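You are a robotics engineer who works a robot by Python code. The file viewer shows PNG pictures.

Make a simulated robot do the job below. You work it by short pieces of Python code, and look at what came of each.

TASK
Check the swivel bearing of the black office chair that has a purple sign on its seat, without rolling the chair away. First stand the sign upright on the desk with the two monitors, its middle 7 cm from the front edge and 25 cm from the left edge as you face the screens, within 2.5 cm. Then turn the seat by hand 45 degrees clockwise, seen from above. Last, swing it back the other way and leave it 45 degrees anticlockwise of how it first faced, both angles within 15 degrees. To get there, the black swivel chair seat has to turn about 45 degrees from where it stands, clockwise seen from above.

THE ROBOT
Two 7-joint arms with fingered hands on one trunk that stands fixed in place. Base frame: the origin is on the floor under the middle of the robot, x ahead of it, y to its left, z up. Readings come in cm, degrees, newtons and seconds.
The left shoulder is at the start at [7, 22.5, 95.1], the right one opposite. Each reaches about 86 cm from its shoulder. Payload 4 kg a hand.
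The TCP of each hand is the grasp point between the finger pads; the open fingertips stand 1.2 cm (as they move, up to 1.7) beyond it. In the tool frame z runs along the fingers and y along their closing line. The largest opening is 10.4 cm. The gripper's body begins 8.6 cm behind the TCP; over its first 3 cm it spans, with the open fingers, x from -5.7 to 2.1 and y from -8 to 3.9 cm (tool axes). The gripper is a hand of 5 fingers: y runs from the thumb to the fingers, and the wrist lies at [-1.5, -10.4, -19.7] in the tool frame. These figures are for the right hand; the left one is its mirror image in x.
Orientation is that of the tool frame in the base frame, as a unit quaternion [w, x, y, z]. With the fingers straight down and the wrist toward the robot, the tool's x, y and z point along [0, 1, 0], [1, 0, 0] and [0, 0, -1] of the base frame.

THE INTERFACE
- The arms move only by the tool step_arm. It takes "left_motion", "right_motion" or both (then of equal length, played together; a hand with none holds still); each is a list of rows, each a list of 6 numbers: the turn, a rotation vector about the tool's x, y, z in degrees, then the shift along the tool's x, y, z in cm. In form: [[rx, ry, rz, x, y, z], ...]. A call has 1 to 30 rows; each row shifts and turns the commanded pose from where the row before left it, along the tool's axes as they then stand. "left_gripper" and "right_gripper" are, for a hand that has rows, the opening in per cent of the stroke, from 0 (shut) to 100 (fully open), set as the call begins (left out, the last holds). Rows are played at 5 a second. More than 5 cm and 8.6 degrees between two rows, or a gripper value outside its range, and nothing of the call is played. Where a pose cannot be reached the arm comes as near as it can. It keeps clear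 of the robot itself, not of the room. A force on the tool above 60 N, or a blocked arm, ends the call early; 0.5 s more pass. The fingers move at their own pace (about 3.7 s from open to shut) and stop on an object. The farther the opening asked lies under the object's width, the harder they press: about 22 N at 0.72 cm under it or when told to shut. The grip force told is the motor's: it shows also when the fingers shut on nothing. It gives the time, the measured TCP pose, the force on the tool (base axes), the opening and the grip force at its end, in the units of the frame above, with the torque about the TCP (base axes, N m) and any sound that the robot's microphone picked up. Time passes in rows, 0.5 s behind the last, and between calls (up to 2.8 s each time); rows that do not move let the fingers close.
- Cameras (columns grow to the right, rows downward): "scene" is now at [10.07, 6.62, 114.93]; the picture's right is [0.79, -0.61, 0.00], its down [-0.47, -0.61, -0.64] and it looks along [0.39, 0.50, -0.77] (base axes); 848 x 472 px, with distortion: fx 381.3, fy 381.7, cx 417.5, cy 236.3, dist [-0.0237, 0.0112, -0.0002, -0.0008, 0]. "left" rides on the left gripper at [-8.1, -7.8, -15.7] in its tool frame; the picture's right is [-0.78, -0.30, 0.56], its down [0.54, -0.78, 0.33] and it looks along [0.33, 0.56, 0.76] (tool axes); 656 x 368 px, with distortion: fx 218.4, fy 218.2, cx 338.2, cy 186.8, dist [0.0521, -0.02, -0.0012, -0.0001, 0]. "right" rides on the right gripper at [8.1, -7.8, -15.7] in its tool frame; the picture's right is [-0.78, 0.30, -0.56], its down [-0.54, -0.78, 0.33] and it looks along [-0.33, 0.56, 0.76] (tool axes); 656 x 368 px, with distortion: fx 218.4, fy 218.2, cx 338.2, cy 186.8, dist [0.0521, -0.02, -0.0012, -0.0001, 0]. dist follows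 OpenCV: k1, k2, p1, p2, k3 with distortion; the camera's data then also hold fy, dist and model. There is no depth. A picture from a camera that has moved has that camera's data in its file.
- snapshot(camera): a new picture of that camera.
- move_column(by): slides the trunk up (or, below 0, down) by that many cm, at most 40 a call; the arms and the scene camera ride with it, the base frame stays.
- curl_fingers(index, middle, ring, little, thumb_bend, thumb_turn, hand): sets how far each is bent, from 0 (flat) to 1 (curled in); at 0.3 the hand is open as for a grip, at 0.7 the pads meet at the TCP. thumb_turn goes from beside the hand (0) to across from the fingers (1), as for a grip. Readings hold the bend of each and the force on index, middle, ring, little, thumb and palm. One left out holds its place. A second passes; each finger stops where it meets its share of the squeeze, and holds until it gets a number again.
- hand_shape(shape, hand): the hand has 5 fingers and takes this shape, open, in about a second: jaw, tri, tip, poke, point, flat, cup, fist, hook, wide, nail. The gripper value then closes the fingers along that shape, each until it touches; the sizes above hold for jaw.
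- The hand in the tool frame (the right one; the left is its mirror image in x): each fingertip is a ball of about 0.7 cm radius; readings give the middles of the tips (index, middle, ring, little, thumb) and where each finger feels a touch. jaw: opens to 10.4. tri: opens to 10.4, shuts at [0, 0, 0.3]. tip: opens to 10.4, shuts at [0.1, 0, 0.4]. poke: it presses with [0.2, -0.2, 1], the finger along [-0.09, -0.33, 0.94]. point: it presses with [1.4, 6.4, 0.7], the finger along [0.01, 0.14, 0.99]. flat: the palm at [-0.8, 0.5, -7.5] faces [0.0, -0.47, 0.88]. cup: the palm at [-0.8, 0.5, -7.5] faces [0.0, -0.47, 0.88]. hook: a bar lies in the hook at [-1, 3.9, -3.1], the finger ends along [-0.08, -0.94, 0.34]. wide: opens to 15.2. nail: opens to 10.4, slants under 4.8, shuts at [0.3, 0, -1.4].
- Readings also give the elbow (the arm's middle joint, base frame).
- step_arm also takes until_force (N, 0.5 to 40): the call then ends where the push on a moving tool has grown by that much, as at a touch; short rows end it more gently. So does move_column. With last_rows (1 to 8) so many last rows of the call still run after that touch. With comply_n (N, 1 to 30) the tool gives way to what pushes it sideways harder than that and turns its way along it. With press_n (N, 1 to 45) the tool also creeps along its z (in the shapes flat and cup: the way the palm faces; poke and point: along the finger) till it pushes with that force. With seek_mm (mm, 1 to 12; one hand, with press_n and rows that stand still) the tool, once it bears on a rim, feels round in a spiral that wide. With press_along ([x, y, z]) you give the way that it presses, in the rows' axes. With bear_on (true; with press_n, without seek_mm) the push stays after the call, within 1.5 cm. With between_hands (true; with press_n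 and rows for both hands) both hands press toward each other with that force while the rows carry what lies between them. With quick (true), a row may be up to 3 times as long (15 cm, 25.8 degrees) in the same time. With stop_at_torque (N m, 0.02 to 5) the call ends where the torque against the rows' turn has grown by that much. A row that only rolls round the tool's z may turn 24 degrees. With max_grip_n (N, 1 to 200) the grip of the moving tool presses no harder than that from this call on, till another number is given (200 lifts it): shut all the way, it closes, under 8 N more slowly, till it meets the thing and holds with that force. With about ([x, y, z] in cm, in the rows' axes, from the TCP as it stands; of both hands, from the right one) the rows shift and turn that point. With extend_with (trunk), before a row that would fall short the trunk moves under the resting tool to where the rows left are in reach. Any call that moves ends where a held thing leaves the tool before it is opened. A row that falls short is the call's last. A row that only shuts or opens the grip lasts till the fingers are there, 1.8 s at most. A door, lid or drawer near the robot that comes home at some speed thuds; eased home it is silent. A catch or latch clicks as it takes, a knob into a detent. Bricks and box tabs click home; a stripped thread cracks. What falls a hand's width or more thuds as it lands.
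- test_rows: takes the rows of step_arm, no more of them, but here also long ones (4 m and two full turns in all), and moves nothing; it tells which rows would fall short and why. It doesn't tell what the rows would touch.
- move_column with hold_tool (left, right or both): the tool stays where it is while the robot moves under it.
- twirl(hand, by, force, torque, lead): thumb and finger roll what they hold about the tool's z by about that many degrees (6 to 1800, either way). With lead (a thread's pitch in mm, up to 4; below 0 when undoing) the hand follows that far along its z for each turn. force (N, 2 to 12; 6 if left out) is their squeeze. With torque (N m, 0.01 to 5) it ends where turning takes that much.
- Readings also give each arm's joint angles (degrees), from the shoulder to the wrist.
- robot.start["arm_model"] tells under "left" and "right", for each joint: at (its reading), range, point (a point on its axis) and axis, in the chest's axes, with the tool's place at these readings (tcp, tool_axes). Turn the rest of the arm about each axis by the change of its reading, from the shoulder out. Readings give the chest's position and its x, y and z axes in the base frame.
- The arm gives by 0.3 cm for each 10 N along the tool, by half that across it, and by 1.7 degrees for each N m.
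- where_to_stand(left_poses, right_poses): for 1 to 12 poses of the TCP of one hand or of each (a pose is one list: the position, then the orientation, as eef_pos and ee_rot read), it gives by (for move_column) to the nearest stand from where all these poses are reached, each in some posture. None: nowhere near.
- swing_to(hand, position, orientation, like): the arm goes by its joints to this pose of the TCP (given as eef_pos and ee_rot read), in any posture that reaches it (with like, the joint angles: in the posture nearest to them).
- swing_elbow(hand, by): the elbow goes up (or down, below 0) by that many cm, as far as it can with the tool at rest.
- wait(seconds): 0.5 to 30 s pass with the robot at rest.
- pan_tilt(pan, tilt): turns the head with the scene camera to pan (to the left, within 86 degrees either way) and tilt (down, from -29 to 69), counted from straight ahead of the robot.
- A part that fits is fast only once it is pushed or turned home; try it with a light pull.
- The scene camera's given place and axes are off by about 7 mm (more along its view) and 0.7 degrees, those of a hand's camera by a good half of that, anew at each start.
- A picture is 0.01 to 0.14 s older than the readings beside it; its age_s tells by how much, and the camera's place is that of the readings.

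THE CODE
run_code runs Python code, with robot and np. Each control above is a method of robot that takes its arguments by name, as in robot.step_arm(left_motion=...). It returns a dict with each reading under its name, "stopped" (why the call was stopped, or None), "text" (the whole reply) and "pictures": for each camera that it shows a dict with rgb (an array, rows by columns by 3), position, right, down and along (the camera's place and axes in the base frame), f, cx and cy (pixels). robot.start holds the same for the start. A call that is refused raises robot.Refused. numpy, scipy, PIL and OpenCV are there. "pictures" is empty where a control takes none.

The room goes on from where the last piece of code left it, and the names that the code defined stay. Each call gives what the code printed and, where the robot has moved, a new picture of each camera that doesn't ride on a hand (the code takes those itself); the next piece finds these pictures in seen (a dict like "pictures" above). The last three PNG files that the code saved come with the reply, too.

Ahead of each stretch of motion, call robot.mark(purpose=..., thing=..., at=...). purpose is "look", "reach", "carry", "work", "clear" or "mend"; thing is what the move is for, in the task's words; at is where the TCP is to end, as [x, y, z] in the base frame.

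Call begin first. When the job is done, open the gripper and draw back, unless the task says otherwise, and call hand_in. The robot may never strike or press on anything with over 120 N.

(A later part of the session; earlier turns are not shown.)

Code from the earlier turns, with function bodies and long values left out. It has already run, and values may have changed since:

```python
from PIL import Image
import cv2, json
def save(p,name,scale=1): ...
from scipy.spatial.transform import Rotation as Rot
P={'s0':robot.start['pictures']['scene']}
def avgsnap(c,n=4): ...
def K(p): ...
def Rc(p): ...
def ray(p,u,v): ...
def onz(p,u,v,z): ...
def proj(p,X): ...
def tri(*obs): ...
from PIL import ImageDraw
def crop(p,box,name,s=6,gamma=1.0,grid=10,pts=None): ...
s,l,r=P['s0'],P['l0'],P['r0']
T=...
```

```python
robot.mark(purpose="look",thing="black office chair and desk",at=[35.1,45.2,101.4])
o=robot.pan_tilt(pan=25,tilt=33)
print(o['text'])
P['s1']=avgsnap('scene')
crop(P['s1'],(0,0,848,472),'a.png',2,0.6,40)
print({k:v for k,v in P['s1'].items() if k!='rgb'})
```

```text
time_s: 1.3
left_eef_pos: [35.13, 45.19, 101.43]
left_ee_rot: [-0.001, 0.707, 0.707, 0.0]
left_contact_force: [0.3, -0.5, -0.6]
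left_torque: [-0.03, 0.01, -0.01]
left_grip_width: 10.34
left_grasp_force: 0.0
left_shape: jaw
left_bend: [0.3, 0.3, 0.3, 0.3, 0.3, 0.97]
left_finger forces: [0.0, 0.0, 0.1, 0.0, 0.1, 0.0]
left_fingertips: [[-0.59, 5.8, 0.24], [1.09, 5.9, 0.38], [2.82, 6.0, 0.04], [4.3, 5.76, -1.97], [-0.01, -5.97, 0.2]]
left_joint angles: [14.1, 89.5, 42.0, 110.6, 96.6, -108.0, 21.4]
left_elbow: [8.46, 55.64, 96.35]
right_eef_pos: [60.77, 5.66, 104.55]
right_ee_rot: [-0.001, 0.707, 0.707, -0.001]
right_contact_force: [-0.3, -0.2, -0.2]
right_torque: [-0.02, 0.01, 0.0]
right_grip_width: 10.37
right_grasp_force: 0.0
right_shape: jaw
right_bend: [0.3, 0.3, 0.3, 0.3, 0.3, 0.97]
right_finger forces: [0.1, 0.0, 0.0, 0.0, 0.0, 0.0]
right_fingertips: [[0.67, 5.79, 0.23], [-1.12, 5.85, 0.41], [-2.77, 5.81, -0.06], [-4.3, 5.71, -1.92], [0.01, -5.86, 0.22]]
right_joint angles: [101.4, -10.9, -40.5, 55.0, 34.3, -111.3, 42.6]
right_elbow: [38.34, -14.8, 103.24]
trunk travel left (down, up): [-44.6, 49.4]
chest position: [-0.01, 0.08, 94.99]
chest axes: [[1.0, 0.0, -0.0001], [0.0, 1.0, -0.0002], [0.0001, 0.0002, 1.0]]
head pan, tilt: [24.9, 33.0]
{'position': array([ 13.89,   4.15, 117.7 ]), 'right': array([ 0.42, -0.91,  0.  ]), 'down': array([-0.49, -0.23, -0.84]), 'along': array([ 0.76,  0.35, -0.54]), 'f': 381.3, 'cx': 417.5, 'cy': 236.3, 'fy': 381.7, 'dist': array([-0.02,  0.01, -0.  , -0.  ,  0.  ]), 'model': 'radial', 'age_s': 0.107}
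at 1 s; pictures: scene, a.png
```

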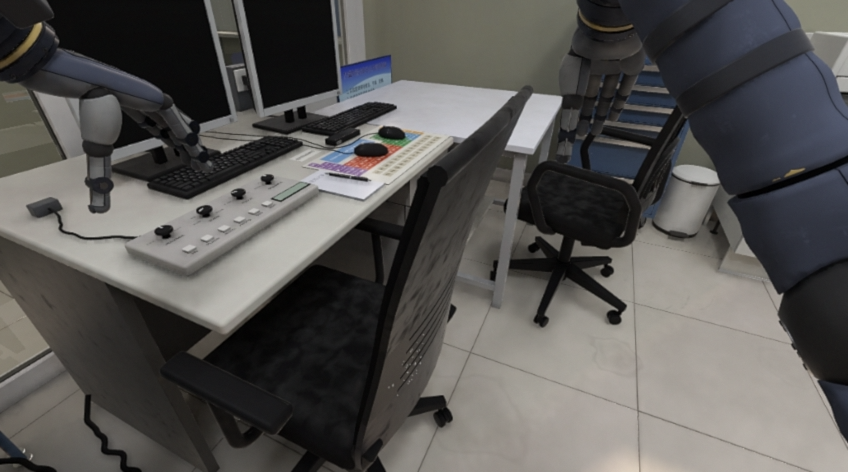

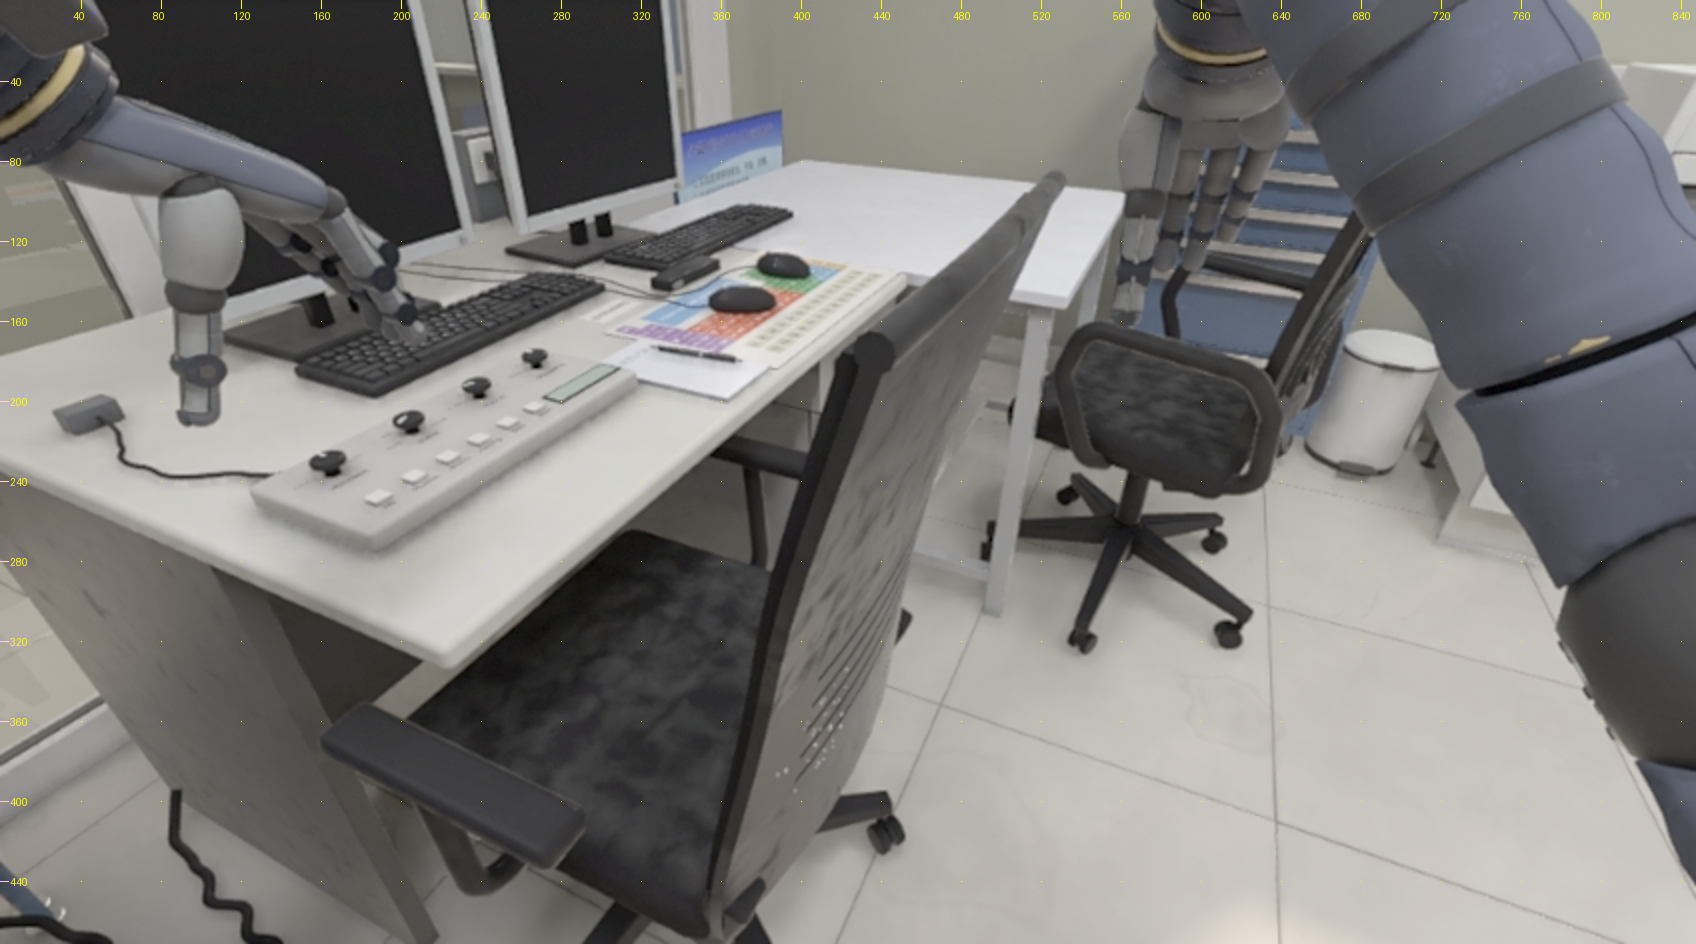

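```python
def ortho(p,z,xr,yr,res=0.2,gamma=0.7,grid=10):
    xs=np.arange(xr[0],xr[1],res); ys=np.arange(yr[1],yr[0],-res)
    X,Y=np.meshgrid(xs,ys); W=np.stack([X,Y,np.full_like(X,z)],-1).reshape(-1,3)
    C=(W-p['position'])@Rc(p)
    x=C[:,0]/C[:,2];y=C[:,1]/C[:,2];r2=x*x+y*y;k1,k2,p1,p2,k3=p['dist']
    f=1+k1*r2+k2*r2**2
    u=(x*f+2*p1*x*y+p2*(r2+2*x*x))*p['f']+p['cx']; v=(y*f+p1*(r2+2*y*y)+2*p2*x*y)*p['fy']+p['cy']
    bad=(C[:,2]<=0)|(r2>3.6); u[bad]=-10
    im=cv2.remap(p['rgb'],u.reshape(X.shape).astype(np.float32),v.reshape(X.shape).astype(np.float32),cv2.INTER_CUBIC)
    im=Image.fromarray(((im/255.)**gamma*255).astype(np.uint8)); d=ImageDraw.Draw(im)
    for gx in range(int(np.ceil(xr[0]/grid)*grid),int(xr[1]),grid):
        d.text(((gx-xr[0])/res-5,0),str(gx),fill=(255,0,0))
        for gy in range(int(np.ceil(yr[0]/grid)*grid),int(yr[1]),grid):
            a,b=(gx-xr[0])/res,(yr[1]-gy)/res; d.line([a-2,b,a+2,b],fill=(255,0,0)); d.line([a,b-2,a,b+2],fill=(255,0,0))
    for gy in range(int(np.ceil(yr[0]/grid)*grid),int(yr[1]),grid): d.text((0,(yr[1]-gy)/res-5),str(gy),fill=(255,0,0))
    return im
def tile(ims,name,cols=2):
    w=max(i.width for i in ims);h=max(i.height for i in ims);rows=(len(ims)+cols-1)//cols
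    o=Image.new('RGB',(w*cols,h*rows))
    for k,i in enumerate(ims): o.paste(i,(k%cols*w,k//cols*h))
    o.save(name)
tile([ortho(P[k],74,(25,145),(35,115),0.15,1.3) for k in ['s0','s1','l0','r0']],'a.png')
tile([ortho(P[k],0,(10,170),(-40,100),0.2,1.0) for k in ['s0','s1','l0','r0']],'b.png')
```

```text
at 1 s; pictures: a.png, b.png
```

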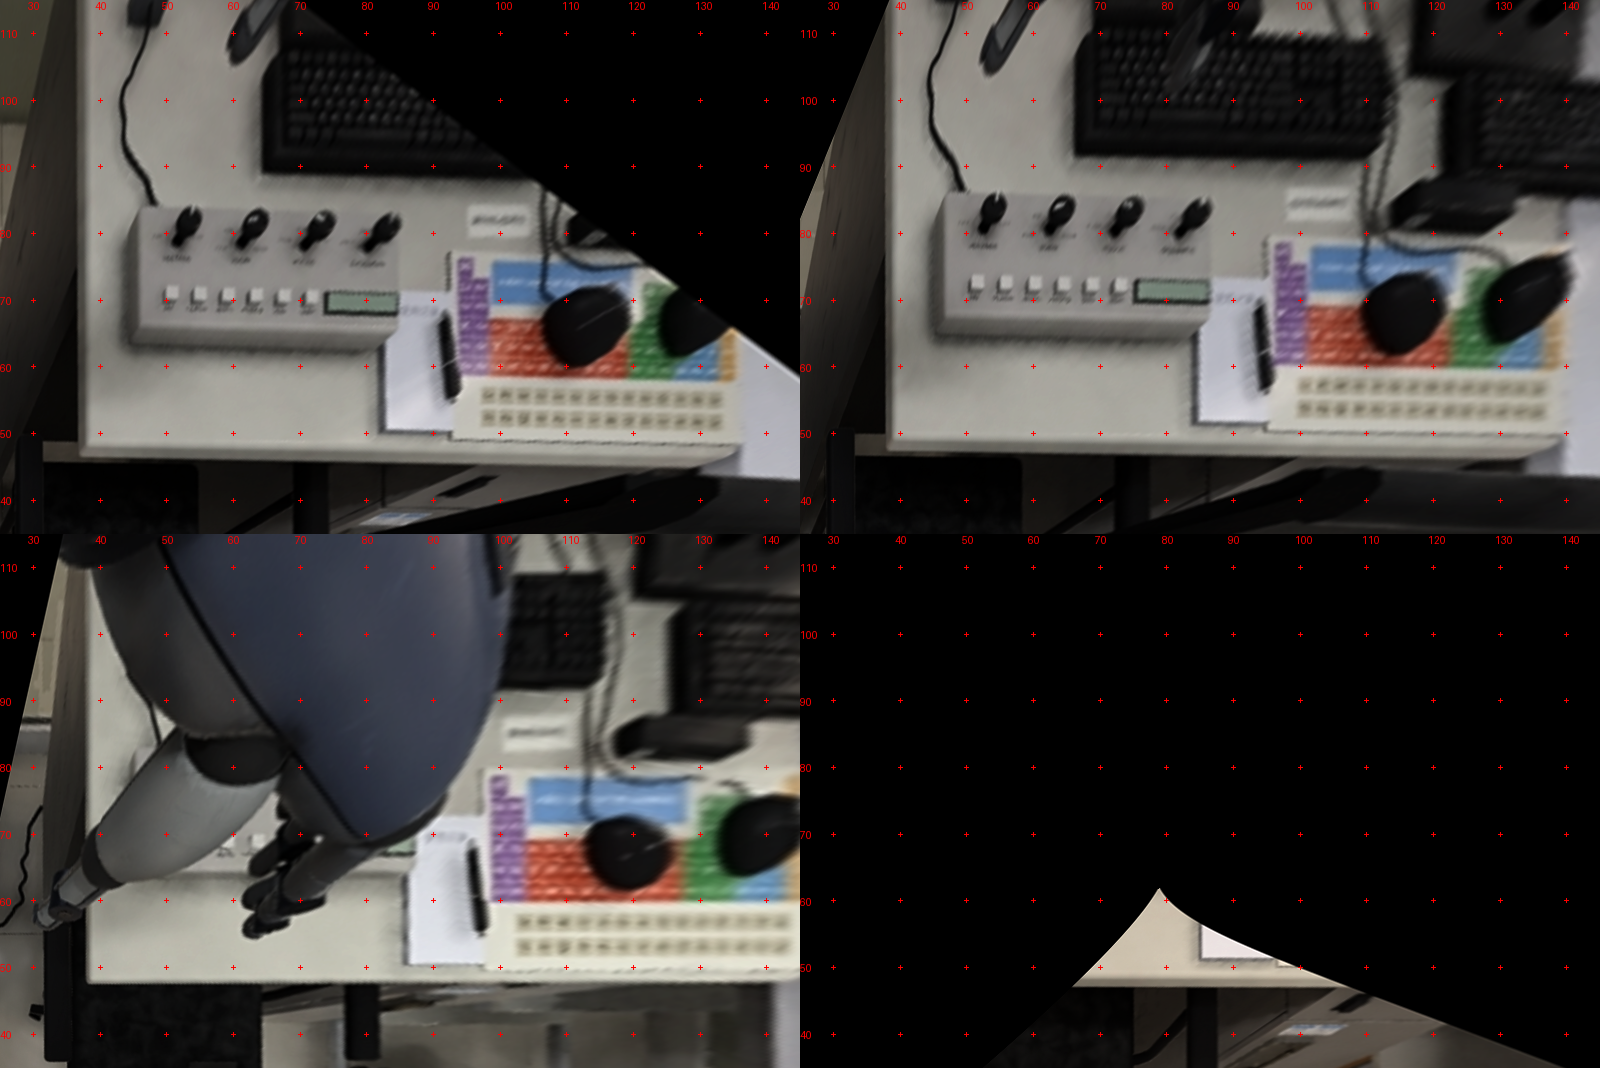

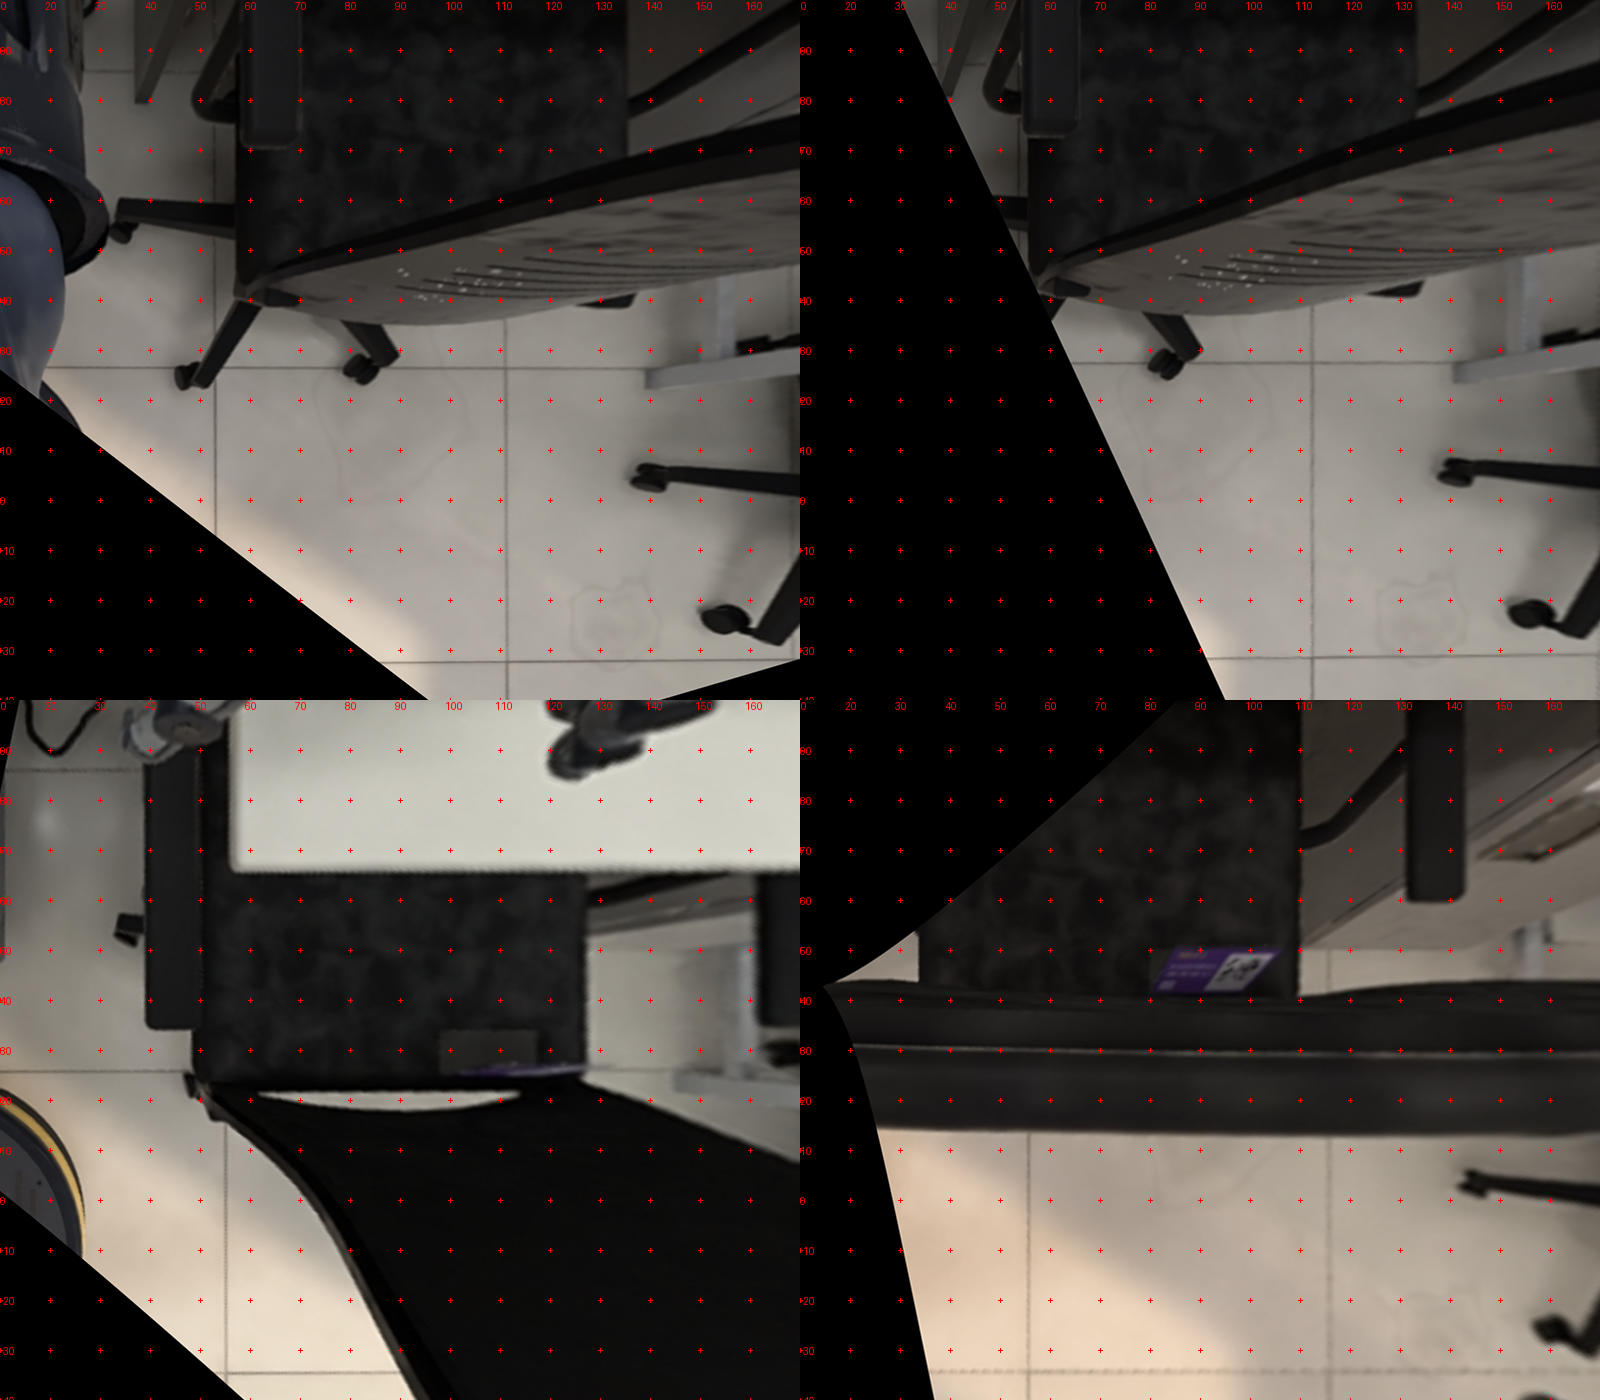

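```python
from scipy.optimize import least_squares
from scipy.ndimage import map_coordinates, gaussian_filter
def gray(p): return p['rgb'].astype(float).mean(2)
def linepts(p,axis,c,ts,z=0,w=3.0,mode='ridge',L=2.0):
    g=gray(p); out=[]
    offs=np.arange(-w,w,0.05)
    for t in ts:
        prof=[]
        for dt in np.linspace(-L,L,21):
            W=np.zeros((len(offs),3));W[:,axis]=c+offs;W[:,1-axis]=t+dt;W[:,2]=z
            uv=proj(p,W); prof.append(map_coordinates(g,[uv[:,1],uv[:,0]],order=1))
        pr=np.mean(prof,0)
        if mode=='ridge': sc=gaussian_filter(pr,6,order=2,mode='nearest')
        else: sc=np.abs(gaussian_filter(pr,3,order=1,mode='nearest'))
        i=np.argmax(sc[10:-10])+10
        W=np.zeros(3);W[axis]=c+offs[i];W[1-axis]=t;W[2]=z
        out.append((proj(p,W)[0],c+offs[i]))
    return out
LN=[]
spec={'s0':[(0,0,53,[-3,5,12,18,40,48,66]),(0,1,111,[-36,-25,-10,5,20,33]),(1,0,26.5,[33,40,60,70,95,105,120,133]),(1,-1,-32.2,[98,105,118,145,155]),(1,1,86,[31,34,46])],
's1':[(0,1,112.3,[-50,-40,-25,-10,5,20,33]),(1,0,27.5,[72,95,105,120,133]),(1,-1,-31.2,[98,105,118,145,160]),(0,2,171,[-45,-40,-15,-8])],
'l0':[(0,0,55,[-28,-20,-10,0,10]),(1,0,26,[20,30,40]),(1,-1,-34.4,[62,72,85]),(1,1,86,[16,24,32]),(1,0,26,[132,138])],
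'r0':[(0,0,55.6,[-45,-25,-10,0,8]),(0,1,115.7,[-40,-25,-10,0,8]),(1,-1,-34.3,[43,50,65,80,95,108,125,140])]}
for k,v in spec.items():
    for ax,n,c,ts in v:
        o=linepts(P[k],ax,c,ts); print(k,ax,n,np.round([q[1] for q in o],1))
        LN+=[(k,ax,n,q[0]) for q in o]
# desk features by template matching on orthos
def og(p,z,xr,yr,res):
    return np.array(ortho(p,z,xr,yr,res,1.0,10000)).astype(np.float32)
xr,yr,res=(25,150),(35,115),0.1
O={k:og(P[k],74,xr,yr,res) for k in P}
feat=[(85,52),(95.5,50.5),(97,60.5),(98,77),(102,84),(102,71),(135,54),(122,61),(46,95),(45.5,104)]
FT=[]
for fx,fy in feat:
    a,b=int((fx-xr[0])/res),int((yr[1]-fy)/res);h=35 if fx>60 else 50
    t=O['s1'][b-h:b+h+1,a-h:a+h+1]; obs=[('s1',proj(P['s1'],[fx,fy,74])[0])]
    for k,dx,dy in [('s0',-0.025*(fx-5),-0.025*fy),('l0',0.06*(fx-50),-0.5),('r0',1,0)]:
        a2,b2=a+int(dx/res),b-int(dy/res);m=h+16
        R=cv2.matchTemplate(O[k][b2-m:b2+m+1,a2-m:a2+m+1],t,cv2.TM_CCOEFF_NORMED); _,mx,_,loc=cv2.minMaxLoc(R)
        X=xr[0]+(a2-16+loc[0])*res;Y=yr[1]-(b2-16+loc[1])*res
        print((fx,fy),k,round(mx,2),round(X,1),round(Y,1))
        if mx>0.85: obs.append((k,proj(P[k],[X,Y,74])[0]))
    FT.append(obs)
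crop(P['s1'],(70,140,230,225),'a.png',9,0.7,10)
crop(P['s1'],(410,70,640,200),'b.png',7,0.55,10)
```

```text
s0 0 0 [53.  53.  52.9 52.9 52.8 52.8 52.8]
s0 0 1 [111.3 111.3 111.2 111.2 111.1 111. ]
s0 1 0 [26.5 26.5 26.5 26.5 26.4 26.4 26.4 26.3]
s0 1 -1 [-32.4 -32.4 -32.3 -32.1 -32. ]
s0 1 1 [85.8 85.8 85.5]
s1 0 1 [112.4 112.4 112.4 112.4 112.3 112.3 112.3]
s1 1 0 [27.4 27.4 27.5 27.5 27.5]
s1 1 -1 [-31.6 -31.6 -31.4 -31.1 -30.9]
s1 0 2 [169.7 169.7 168.9 172.8]
l0 0 0 [55.1 55.1 55.1 55.  55. ]
l0 1 0 [25.7 25.8 25.8]
l0 1 -1 [-34.6 -34.5 -34.5]
l0 1 1 [86. 86. 86.]
l0 1 0 [26.2 26. ]
r0 0 0 [55.6 55.6 55.6 55.6 55.6]
r0 0 1 [115.7 115.7 115.7 115.7 115.7]
r0 1 -1 [-34.3 -34.3 -34.3 -34.3 -34.2 -34.3 -34.2 -34.3]
(85, 52) s0 0.98 83.0 50.8
(85, 52) l0 0.8 86.5 51.3
(85, 52) r0 0.76 85.5 51.5
(95.5, 50.5) s0 0.98 93.2 49.2
(95.5, 50.5) l0 0.78 97.8 49.6
(95.5, 50.5) r0 0.34 94.9 48.9
(97, 60.5) s0 0.97 94.8 59.0
(97, 60.5) l0 0.94 99.1 59.9
(97, 60.5) r0 0.0 96.4 62.1
(98, 77) s0 0.95 95.4 74.8
(98, 77) l0 0.94 100.4 77.2
(98, 77) r0 0.0 97.4 78.6
(102, 84) s0 0.96 99.2 81.5
(102, 84) l0 0.95 104.6 84.7
(102, 84) r0 0.0 101.4 85.6
(102, 71) s0 0.98 99.4 69.1
(102, 71) l0 0.96 104.8 71.1
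(102, 71) r0 0.0 101.4 72.6
(135, 54) s0 0.97 131.5 52.4
(135, 54) l0 0.97 141.5 54.0
(135, 54) r0 0.0 134.4 55.6
(122, 61) s0 0.98 119.1 59.3
(122, 61) l0 0.98 127.2 61.1
(122, 61) r0 0.0 121.4 62.6
(46, 95) s0 0.99 44.9 92.4
(46, 95) l0 0.29 45.2 96.1
(46, 95) r0 0.0 45.4 96.6
(45.5, 104) s0 0.99 44.4 101.0
(45.5, 104) l0 0.18 43.7 103.8
(45.5, 104) r0 0.0 44.9 105.6
at 1 s; pictures: a.png, b.png
```

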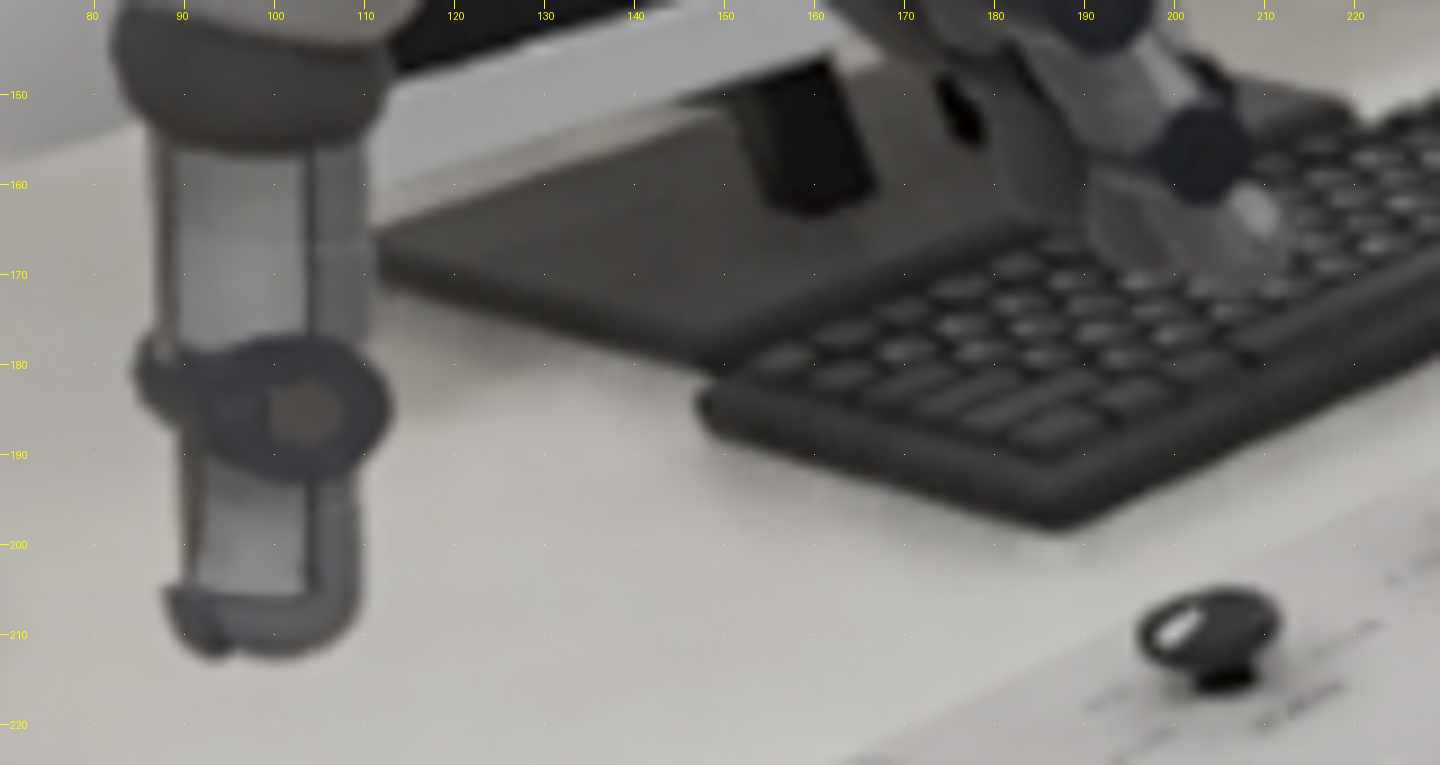

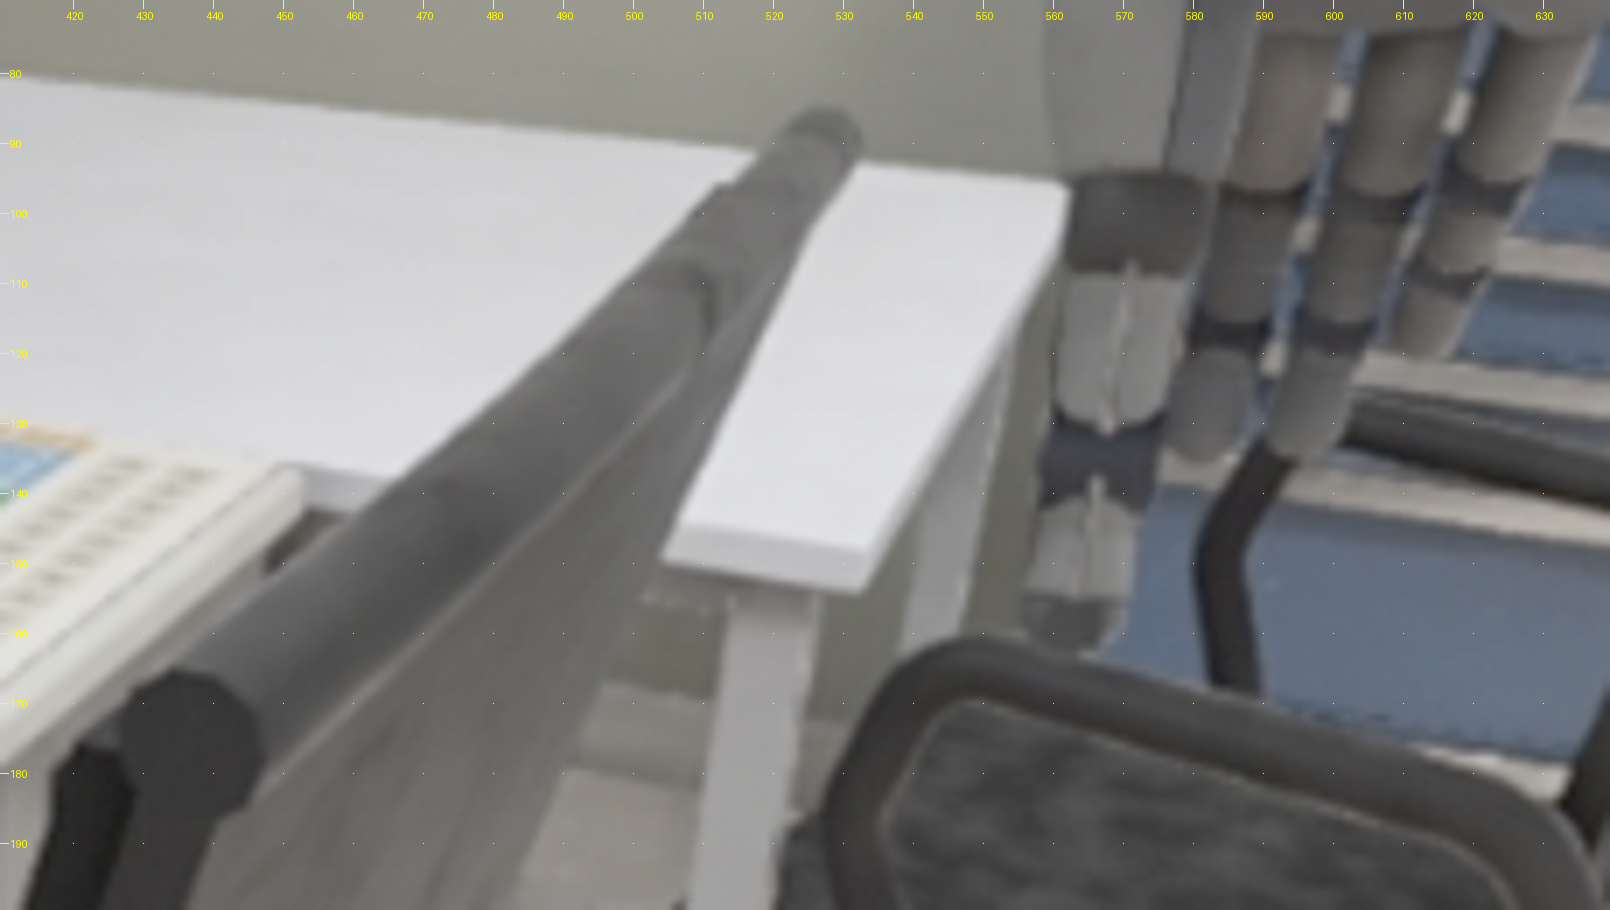

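```python
LN=[q for q in LN if not(q[0]=='s1' and q[2]==2)]
PTS=[o for o in FT if len(o)>1]
nd=len(PTS)
PTS+= [[('s0',(560.5,73.5)),('l0',(325.5,110.8)),('r0',(85.5,20)),('s1',(363.5,199))],
 [('s0',(399,163)),('l0',(402.5,247)),('s1',(224.5,330))],
 [('l0',(419,156.5)),('r0',(129.5,184.5))],
 [('l0',(432.3,147.5)),('r0',(153,196))],
 [('s0',(416,263)),('l0',(486,251.5)),('s1',(274.5,432))],
 [('s0',(703,43)),('s1',(437,175.5))],
 [('s1',(526.5,90)),('r0',(338,26))]]
def corr(p,e):
    q=dict(p);R=Rc(p);R2=R@Rot.from_rotvec(np.radians(e[:3])).as_matrix()
    q['position']=p['position']+R@e[3:6];q['right'],q['down'],q['along']=R2.T
    q['f']=p['f']*(1+e[6]/100);q['fy']=p['fy']*(1+e[6]/100)
    return q
CI={'s':0,'l':1,'r':2}
def solve(fs):
    def res(x):
        E=x[:21].reshape(3,7);Q={k:corr(P[k],E[CI[k[0]]]) for k in P}
        x0,y0,T_,th,zd=x[21:26];X=x[26:].reshape(-1,3);r=[]
        c,s_=np.cos(np.radians(th)),np.sin(np.radians(th))
        for k,ax,n,uv in LN:
            W=onz(Q[k],*uv,0);w=[c*W[0]+s_*W[1],-s_*W[0]+c*W[1]]
            r.append((w[ax]-[x0,y0][ax]-n*T_)/0.15)
        for i,obs in enumerate(PTS):
            for k,uv in obs: r+=list((proj(Q[k],X[i])[0]-uv)/(0.4 if i<nd else 1.2))
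            if i<nd-2: r.append((X[i,2]-zd)/0.2)
        r+=list((proj(Q['s1'],[35.13-5.97,45.18,101.23])[0]-[100,205])/3)
        r+=list((proj(Q['s1'],[60.77-5.86,5.67,104.33])[0]-[562,156])/3)
        r+=list((proj(Q['s1'],[60.77+5.85,5.66-1.12,104.14])[0]-[581,130.5])/1.5)
        r+=list((proj(Q['s1'],[60.77+5.81,5.66-2.77,104.61])[0]-[595.5,130])/1.5)
        for j,sc in enumerate([1,.6,.6]): r+=list(E[j]/np.array([.5*sc,.5*sc,.5*sc,.5*sc,.5*sc,.9*sc,fs]))
        return np.array(r)
    X0=np.array([tri(*[(P[k],*uv) for k,uv in obs])[0] if i>=nd else onz(P['s1'],*obs[0][1],74) for i,obs in enumerate(PTS)])
    S=least_squares(res,np.r_[np.zeros(21),55.5,25.7,60,0,74,X0.ravel()],loss='soft_l1')
    print(S.cost,len(S.fun));print(S.x[:21].reshape(3,7));print(S.x[21:26]);print(S.x[26:].reshape(-1,3));print(S.fun[-29:-21])
    return S
S1=solve(0.01);S2=solve(1.0)
```

```text
12.582023057144646 205
[[ 0.87  0.6  -0.39 -0.17  0.07 -1.8   0.  ]
 [ 0.05 -0.18  0.3  -0.22 -0.12  0.08  0.  ]
 [ 0.04 -0.07  0.1  -0.16  0.08 -0.76 -0.  ]]
[55.15 26.56 60.34 -0.02 76.68]
[[ 83.51  50.32  76.67]
 [ 94.19  48.93  76.67]
 [ 95.6   58.73  76.75]
 [ 96.77  75.11  76.67]
 [100.98  82.22  76.62]
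 [100.88  69.31  76.68]
 [135.33  53.01  76.68]
 [121.72  59.76  76.72]
 [ 44.43  90.47  76.95]
 [ 43.9   98.81  77.03]
 [ 83.18  50.01  76.78]
 [ 38.29  47.83  75.  ]
 [ 68.32  35.69  50.  ]
 [ 68.55  30.6   49.34]
 [ 33.33  36.27  63.25]
 [ 42.37  15.31 105.01]
 [ 86.23  15.62 104.78]]
[-0.7   0.53  0.15 -0.11  0.45 -0.05  0.27 -0.89]
12.378200141786113 205
[[ 0.86  0.6  -0.4  -0.17  0.08 -1.87  0.08]
 [ 0.06 -0.16  0.3  -0.22 -0.11 -0.05  0.2 ]
 [ 0.05 -0.06  0.08 -0.18  0.07 -0.58 -0.23]]
[55.14 26.54 60.33 -0.01 76.69]
[[ 83.47  50.29  76.68]
 [ 94.14  48.9   76.68]
 [ 95.55  58.7   76.75]
 [ 96.71  75.05  76.68]
 [100.9   82.15  76.63]
 [100.81  69.26  76.69]
 [135.23  52.98  76.69]
 [121.63  59.72  76.73]
 [ 44.39  90.37  76.98]
 [ 43.86  98.72  77.05]
 [ 83.21  49.99  76.74]
 [ 38.27  47.81  75.  ]
 [ 68.35  35.68  49.95]
 [ 68.58  30.58  49.3 ]
 [ 33.3   36.25  63.27]
 [ 42.15  15.22 105.11]
 [ 86.05  15.59 104.8 ]]
[-0.59  0.49  0.1  -0.12  0.39 -0.06  0.2  -0.9 ]
at 1 s; pictures: none, as the robot has not moved
```

```python
E=S1.x[:21].reshape(3,7)
Q={k:corr(P[k],E[CI[k[0]]]) for k in P}
tile([ortho(Q[k],76.5,(30,100),(40,80),0.09,1.3,5) for k in ['s0','s1','l0','r0']],'a.png')
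tile([ortho(Q[k],8,(20,130),(10,90),0.14,0.6,10) for k in ['s0','s1','l0']]+[ortho(Q['l0'],49,(30,100),(15,60),0.09,0.5,5)],'b.png')
tile([ortho(Q[k],63.5,(20,110),(10,80),0.12,0.5,10) for k in ['s0','s1','l0','r0']],'c.png')
def onx(p,u,v,x):
    o,d=ray(p,u,v); return o+d*(x-o[0])/d[0]
print('back left edge (front face / rear face), x=42.2')
for uv in [(496,210),(497,190),(500,165),(508,143),(520,124),(540,93),(560,55),(589,0)]: print(onx(Q['l0'],*uv,42.2))
for uv in [(505,210),(506,190),(510,165),(520,143),(540,116),(560,87),(580,55),(614,0)]: print(onx(Q['l0'],*uv,42.2))
print('s0')
for uv in [(475,297),(490,275),(510,246),(540,202),(570,160),(620,103),(677,43)]: print(onx(Q['s0'],*uv,42.2))
print('panel',onz(Q['s0'],353,280,0),onz(Q['s0'],359,278,0),'pedestal',onz(Q['r0'],181,136,0),onz(Q['r0'],222,101,0))
print('sign')
for k in ['foot_near','sign_bot_near','sign_top_near','sign_top_far','arm_r_rear']:
    print(k,*tri((Q['l0'],*T[k][0][1:]),(Q['r0'],*T[k][1][1:])))
```

```text
back left edge (front face / rear face), x=42.2
[42.2  28.49 51.1 ]
[42.2  27.97 65.89]
[42.2  27.31 77.23]
[42.2  26.23 83.12]
[42.2  24.9  86.31]
[42.2  23.15 90.31]
[42.2  21.95 94.36]
[42.2  20.54 98.49]
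[42.2  26.33 46.78]
[42.2  26.25 63.01]
[42.2  25.77 75.03]
[42.2  24.6  81.03]
[42.2  22.57 85.34]
[42.2  21.04 89.05]
[42.2  19.89 92.41]
[42.2  18.18 96.62]
s0
[42.2  29.16 52.87]
[42.2  27.23 62.55]
[42.2  25.22 72.43]
[42.2  23.04 83.27]
[42.2  21.38 90.84]
[42.2  18.96 98.68]
[ 42.2   16.9  104.53]
panel [39.13 80.8  -0.  ] [41.34 80.24  0.  ] pedestal [111.15  51.54   0.  ] [144.    50.38   0.  ]
sign
foot_near [68.3  35.63 49.94] [0.25, 0.25]
sign_bot_near [68.55 30.59 49.36] [0.01, 0.01]
sign_top_near [67.84 32.4  56.5 ] [2.05, 2.05]
sign_top_far [79.78 32.61 57.59] [1.12, 1.12]
arm_r_rear [92.8  36.34 63.33] [0.13, 0.13]
at 1 s; pictures: a.png, b.png, c.png
```

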